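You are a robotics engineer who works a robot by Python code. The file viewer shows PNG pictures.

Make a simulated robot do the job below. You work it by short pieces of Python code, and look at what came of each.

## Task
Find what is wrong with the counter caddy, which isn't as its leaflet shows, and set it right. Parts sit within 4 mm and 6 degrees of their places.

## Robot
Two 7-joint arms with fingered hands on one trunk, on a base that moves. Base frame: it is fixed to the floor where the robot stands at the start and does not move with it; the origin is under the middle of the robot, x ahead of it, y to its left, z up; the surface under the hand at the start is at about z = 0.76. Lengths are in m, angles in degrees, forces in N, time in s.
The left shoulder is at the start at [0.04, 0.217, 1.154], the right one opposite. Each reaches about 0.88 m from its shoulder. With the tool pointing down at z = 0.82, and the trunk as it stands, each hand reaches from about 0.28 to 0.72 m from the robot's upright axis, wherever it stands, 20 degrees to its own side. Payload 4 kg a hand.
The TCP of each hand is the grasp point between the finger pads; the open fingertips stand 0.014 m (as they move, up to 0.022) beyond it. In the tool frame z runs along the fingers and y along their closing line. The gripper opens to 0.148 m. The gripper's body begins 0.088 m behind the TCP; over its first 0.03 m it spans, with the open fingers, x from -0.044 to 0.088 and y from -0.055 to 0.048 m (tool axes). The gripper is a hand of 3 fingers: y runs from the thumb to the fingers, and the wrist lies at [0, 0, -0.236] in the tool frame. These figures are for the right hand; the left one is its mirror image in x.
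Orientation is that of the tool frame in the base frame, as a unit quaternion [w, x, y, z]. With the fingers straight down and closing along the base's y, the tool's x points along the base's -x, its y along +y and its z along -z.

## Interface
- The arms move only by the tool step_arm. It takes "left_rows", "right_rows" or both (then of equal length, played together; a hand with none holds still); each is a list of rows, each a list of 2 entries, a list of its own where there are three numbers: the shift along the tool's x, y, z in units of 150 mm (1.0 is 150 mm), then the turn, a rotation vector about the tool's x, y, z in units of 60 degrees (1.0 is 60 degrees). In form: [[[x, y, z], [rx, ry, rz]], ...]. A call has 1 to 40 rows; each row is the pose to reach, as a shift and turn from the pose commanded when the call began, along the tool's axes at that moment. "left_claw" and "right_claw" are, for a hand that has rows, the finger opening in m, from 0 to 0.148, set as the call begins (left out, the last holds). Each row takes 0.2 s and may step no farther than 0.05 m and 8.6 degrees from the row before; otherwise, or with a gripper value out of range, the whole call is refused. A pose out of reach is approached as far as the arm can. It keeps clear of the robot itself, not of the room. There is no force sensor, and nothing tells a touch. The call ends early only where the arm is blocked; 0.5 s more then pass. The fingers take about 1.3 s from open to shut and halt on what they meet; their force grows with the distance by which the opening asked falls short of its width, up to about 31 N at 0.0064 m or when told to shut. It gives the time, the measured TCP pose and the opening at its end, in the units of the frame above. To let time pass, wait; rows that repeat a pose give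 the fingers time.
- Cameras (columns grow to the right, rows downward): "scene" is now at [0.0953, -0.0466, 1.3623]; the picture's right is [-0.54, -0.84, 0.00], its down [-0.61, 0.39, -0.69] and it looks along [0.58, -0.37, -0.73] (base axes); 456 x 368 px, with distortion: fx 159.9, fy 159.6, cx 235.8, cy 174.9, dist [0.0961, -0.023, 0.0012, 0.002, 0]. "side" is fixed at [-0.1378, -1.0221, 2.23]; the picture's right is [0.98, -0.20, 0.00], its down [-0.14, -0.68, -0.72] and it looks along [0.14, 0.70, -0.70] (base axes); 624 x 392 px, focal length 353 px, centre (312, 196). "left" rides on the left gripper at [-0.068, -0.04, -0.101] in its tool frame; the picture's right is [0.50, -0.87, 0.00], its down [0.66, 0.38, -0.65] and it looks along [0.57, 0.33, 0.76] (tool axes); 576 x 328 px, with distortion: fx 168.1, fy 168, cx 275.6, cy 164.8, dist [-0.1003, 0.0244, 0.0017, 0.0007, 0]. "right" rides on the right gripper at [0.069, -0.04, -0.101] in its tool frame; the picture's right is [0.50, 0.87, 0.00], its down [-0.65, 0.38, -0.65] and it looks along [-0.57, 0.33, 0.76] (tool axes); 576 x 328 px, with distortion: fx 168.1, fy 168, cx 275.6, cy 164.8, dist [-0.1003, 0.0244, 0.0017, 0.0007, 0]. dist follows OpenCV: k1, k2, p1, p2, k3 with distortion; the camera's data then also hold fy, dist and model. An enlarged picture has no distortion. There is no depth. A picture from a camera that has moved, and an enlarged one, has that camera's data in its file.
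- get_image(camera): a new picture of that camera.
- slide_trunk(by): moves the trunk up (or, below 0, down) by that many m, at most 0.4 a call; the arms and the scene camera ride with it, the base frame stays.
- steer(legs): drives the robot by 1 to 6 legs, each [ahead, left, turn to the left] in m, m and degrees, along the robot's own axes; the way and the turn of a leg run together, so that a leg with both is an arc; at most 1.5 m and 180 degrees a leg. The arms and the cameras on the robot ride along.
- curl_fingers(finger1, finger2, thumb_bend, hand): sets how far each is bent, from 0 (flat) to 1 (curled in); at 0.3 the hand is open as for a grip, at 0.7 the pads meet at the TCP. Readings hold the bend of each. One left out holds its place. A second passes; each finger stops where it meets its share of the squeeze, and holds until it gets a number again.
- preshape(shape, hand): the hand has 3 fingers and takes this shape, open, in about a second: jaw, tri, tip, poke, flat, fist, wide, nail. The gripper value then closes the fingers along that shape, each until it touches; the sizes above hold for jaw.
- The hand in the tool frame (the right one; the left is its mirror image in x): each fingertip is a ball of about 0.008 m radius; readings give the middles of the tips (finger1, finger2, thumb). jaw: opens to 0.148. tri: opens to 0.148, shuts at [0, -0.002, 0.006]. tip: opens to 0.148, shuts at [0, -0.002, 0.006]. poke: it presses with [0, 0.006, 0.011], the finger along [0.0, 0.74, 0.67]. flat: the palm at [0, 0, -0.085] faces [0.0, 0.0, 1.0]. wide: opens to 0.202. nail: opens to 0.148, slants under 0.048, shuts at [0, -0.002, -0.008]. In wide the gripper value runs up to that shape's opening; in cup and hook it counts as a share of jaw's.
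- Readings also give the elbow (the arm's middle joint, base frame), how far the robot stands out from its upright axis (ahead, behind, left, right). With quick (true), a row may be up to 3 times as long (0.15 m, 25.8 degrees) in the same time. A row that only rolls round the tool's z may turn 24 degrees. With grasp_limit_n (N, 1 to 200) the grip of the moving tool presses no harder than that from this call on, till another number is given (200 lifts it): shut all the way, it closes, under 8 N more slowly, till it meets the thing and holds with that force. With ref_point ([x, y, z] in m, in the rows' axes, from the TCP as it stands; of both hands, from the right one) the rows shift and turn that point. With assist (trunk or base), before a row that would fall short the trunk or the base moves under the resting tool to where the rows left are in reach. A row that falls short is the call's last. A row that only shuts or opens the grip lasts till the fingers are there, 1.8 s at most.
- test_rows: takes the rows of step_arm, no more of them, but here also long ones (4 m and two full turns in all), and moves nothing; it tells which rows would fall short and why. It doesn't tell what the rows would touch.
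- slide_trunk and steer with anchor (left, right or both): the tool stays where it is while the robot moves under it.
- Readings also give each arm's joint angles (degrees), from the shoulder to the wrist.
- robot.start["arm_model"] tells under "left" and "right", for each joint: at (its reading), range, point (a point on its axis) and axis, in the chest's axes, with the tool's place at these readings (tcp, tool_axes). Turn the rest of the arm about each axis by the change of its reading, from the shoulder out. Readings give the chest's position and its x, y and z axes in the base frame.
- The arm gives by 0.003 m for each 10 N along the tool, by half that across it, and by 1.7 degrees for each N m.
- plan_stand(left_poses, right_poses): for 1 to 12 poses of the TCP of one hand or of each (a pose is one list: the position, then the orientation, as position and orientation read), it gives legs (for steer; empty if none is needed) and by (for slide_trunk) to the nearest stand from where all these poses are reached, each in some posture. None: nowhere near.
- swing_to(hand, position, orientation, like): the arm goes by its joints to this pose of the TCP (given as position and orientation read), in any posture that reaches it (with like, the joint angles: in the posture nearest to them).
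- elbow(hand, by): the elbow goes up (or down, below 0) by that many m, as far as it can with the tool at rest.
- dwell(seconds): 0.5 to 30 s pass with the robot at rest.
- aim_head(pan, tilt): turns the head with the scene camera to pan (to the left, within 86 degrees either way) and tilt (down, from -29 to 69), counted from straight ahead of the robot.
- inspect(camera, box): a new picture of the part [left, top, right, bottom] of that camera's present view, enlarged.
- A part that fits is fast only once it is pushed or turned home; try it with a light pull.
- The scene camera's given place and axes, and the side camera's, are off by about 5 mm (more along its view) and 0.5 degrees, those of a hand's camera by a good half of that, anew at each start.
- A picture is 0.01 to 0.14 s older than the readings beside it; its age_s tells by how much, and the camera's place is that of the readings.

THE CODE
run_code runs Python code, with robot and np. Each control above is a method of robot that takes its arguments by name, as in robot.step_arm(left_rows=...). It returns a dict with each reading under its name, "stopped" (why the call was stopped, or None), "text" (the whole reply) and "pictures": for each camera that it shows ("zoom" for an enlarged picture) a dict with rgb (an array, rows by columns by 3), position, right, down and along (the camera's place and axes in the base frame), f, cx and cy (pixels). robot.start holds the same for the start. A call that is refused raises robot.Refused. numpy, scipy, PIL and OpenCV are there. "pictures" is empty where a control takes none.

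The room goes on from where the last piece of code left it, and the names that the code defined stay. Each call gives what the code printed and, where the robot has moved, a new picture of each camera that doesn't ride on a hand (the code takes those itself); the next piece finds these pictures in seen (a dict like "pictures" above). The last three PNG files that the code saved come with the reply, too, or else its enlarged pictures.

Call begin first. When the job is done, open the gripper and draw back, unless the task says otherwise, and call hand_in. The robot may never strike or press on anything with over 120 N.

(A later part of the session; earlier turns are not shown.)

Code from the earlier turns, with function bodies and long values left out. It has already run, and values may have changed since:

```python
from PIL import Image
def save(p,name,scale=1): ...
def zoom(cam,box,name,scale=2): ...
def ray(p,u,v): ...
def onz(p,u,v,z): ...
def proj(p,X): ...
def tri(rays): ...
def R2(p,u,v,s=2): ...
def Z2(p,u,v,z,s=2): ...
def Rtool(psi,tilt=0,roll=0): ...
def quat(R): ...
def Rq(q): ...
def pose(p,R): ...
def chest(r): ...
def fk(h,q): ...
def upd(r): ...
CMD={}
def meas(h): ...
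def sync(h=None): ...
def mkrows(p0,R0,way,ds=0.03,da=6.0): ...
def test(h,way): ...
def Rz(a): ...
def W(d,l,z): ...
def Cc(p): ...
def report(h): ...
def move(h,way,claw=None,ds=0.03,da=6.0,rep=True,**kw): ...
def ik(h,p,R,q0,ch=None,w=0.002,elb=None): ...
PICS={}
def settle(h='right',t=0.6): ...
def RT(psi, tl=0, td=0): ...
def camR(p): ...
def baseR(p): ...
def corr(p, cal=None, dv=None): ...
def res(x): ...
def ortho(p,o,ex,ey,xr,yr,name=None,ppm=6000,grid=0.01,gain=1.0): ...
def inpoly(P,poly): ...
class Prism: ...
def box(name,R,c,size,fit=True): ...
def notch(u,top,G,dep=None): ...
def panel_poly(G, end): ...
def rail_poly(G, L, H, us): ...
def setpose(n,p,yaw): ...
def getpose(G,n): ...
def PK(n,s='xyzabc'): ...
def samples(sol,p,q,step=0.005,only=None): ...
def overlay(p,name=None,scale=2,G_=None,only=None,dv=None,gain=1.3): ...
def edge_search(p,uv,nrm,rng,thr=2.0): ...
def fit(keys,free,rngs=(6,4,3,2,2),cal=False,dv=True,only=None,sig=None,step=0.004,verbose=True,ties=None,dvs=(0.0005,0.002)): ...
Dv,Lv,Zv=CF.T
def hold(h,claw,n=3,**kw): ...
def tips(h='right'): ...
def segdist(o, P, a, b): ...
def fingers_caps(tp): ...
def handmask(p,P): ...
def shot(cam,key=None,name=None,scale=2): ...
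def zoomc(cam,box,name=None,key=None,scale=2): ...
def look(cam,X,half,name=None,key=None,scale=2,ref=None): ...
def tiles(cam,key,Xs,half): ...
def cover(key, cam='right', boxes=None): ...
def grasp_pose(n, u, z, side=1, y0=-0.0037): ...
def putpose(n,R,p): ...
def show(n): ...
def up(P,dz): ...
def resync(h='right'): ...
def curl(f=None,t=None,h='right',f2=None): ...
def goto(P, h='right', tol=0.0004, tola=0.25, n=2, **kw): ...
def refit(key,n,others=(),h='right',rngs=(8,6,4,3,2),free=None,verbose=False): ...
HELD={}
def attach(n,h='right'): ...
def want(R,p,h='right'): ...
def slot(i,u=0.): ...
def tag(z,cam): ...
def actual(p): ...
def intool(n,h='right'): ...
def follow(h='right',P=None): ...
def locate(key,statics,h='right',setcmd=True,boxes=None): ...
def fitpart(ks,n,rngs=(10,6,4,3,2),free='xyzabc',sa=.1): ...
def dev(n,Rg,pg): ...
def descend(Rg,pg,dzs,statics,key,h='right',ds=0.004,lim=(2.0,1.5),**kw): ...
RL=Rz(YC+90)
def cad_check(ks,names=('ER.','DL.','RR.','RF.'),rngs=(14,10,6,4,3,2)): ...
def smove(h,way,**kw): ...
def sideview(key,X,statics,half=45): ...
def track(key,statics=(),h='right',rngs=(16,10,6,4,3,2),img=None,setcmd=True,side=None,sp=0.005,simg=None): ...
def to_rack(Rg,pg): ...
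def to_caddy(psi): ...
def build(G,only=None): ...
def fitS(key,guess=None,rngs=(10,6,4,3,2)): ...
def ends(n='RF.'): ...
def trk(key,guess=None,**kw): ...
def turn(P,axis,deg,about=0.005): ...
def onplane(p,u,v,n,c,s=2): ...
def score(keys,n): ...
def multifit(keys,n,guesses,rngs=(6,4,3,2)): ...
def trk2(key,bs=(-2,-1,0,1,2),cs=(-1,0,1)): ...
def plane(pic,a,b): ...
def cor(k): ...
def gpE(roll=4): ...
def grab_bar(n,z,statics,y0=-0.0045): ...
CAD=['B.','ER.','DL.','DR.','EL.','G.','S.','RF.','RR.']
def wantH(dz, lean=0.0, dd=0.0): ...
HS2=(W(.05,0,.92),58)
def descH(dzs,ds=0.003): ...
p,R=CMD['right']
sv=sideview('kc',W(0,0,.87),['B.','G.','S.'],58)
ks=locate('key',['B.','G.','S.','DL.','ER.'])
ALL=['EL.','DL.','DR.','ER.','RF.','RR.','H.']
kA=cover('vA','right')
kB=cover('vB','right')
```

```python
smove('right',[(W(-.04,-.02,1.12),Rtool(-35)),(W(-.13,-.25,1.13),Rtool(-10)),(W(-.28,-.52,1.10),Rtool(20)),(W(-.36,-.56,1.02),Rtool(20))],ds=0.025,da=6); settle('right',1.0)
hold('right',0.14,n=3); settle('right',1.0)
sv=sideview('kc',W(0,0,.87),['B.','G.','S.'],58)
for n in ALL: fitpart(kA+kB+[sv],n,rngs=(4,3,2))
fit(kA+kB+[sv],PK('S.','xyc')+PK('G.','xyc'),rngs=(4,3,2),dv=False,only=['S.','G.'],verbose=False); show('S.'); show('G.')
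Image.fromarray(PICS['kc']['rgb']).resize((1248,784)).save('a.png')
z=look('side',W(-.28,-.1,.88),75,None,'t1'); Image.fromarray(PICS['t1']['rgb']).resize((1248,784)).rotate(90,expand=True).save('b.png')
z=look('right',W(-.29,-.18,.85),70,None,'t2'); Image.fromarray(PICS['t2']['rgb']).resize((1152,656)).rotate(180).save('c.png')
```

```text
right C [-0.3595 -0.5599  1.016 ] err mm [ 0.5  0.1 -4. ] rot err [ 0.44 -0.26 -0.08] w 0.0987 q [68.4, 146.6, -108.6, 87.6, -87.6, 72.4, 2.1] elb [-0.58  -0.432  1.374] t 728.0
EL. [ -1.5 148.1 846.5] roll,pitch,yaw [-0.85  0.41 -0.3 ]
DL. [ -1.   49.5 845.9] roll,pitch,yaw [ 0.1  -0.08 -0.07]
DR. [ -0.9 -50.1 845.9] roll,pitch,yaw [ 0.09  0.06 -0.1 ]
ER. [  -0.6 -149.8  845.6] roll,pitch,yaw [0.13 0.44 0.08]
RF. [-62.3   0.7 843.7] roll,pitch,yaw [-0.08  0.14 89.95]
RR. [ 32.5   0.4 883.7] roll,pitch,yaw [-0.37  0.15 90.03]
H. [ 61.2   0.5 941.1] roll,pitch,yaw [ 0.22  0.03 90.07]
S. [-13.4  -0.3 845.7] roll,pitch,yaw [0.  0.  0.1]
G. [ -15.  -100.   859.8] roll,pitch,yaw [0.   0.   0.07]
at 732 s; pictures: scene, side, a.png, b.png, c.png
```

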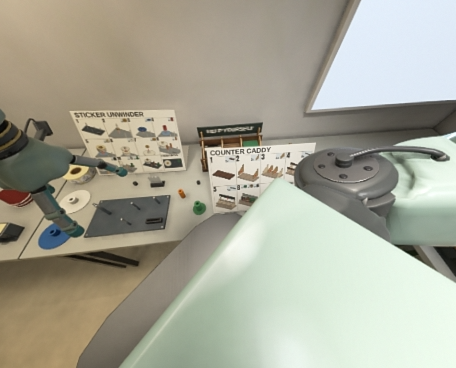

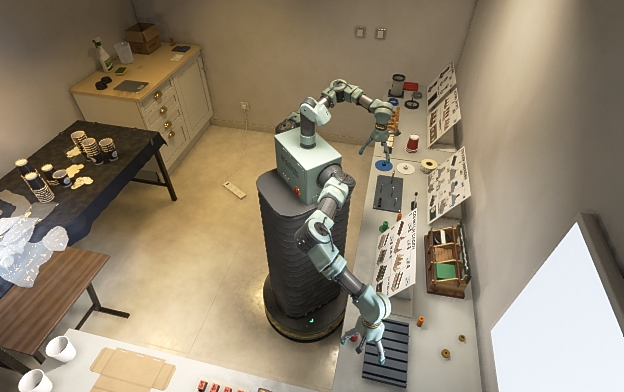

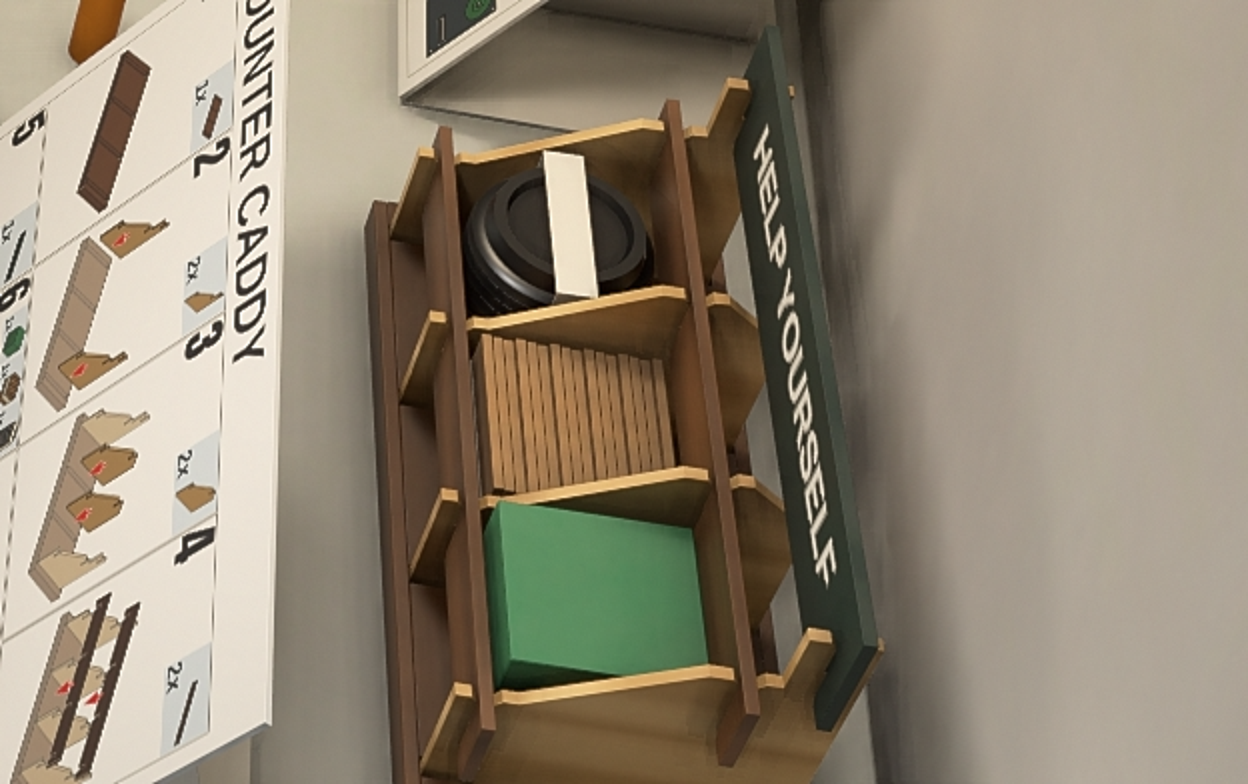

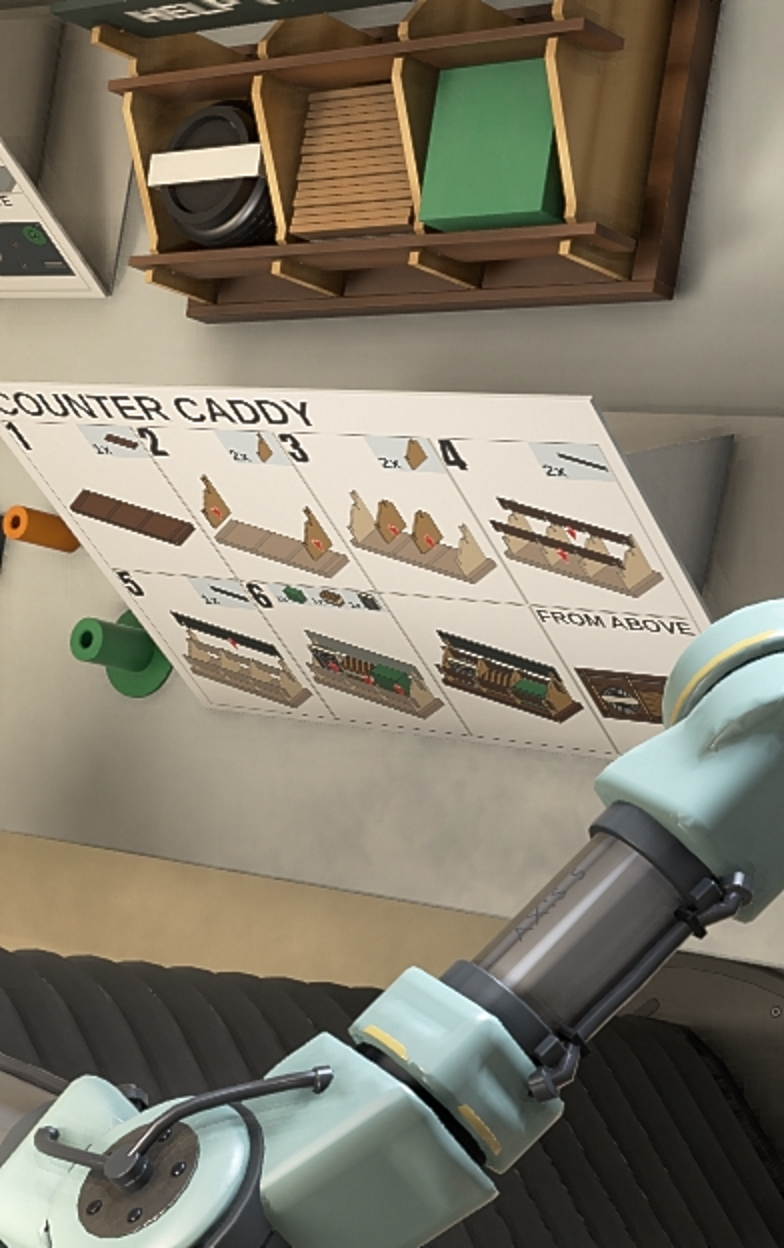

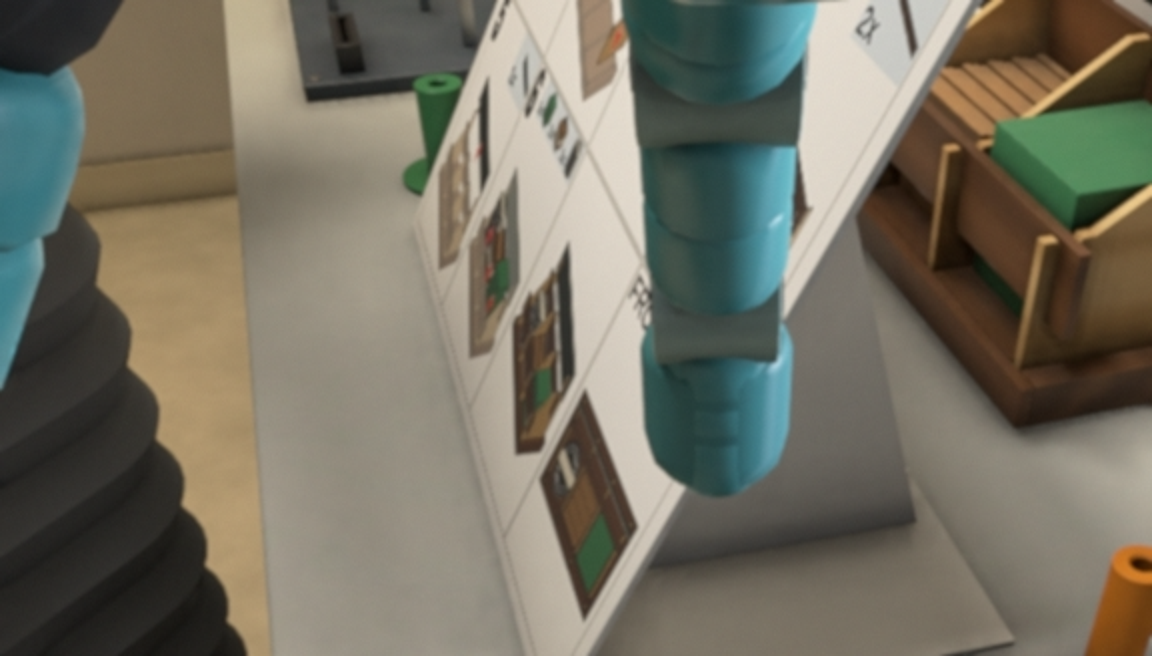

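Request:
hand_in()

```text
Handed in.
```

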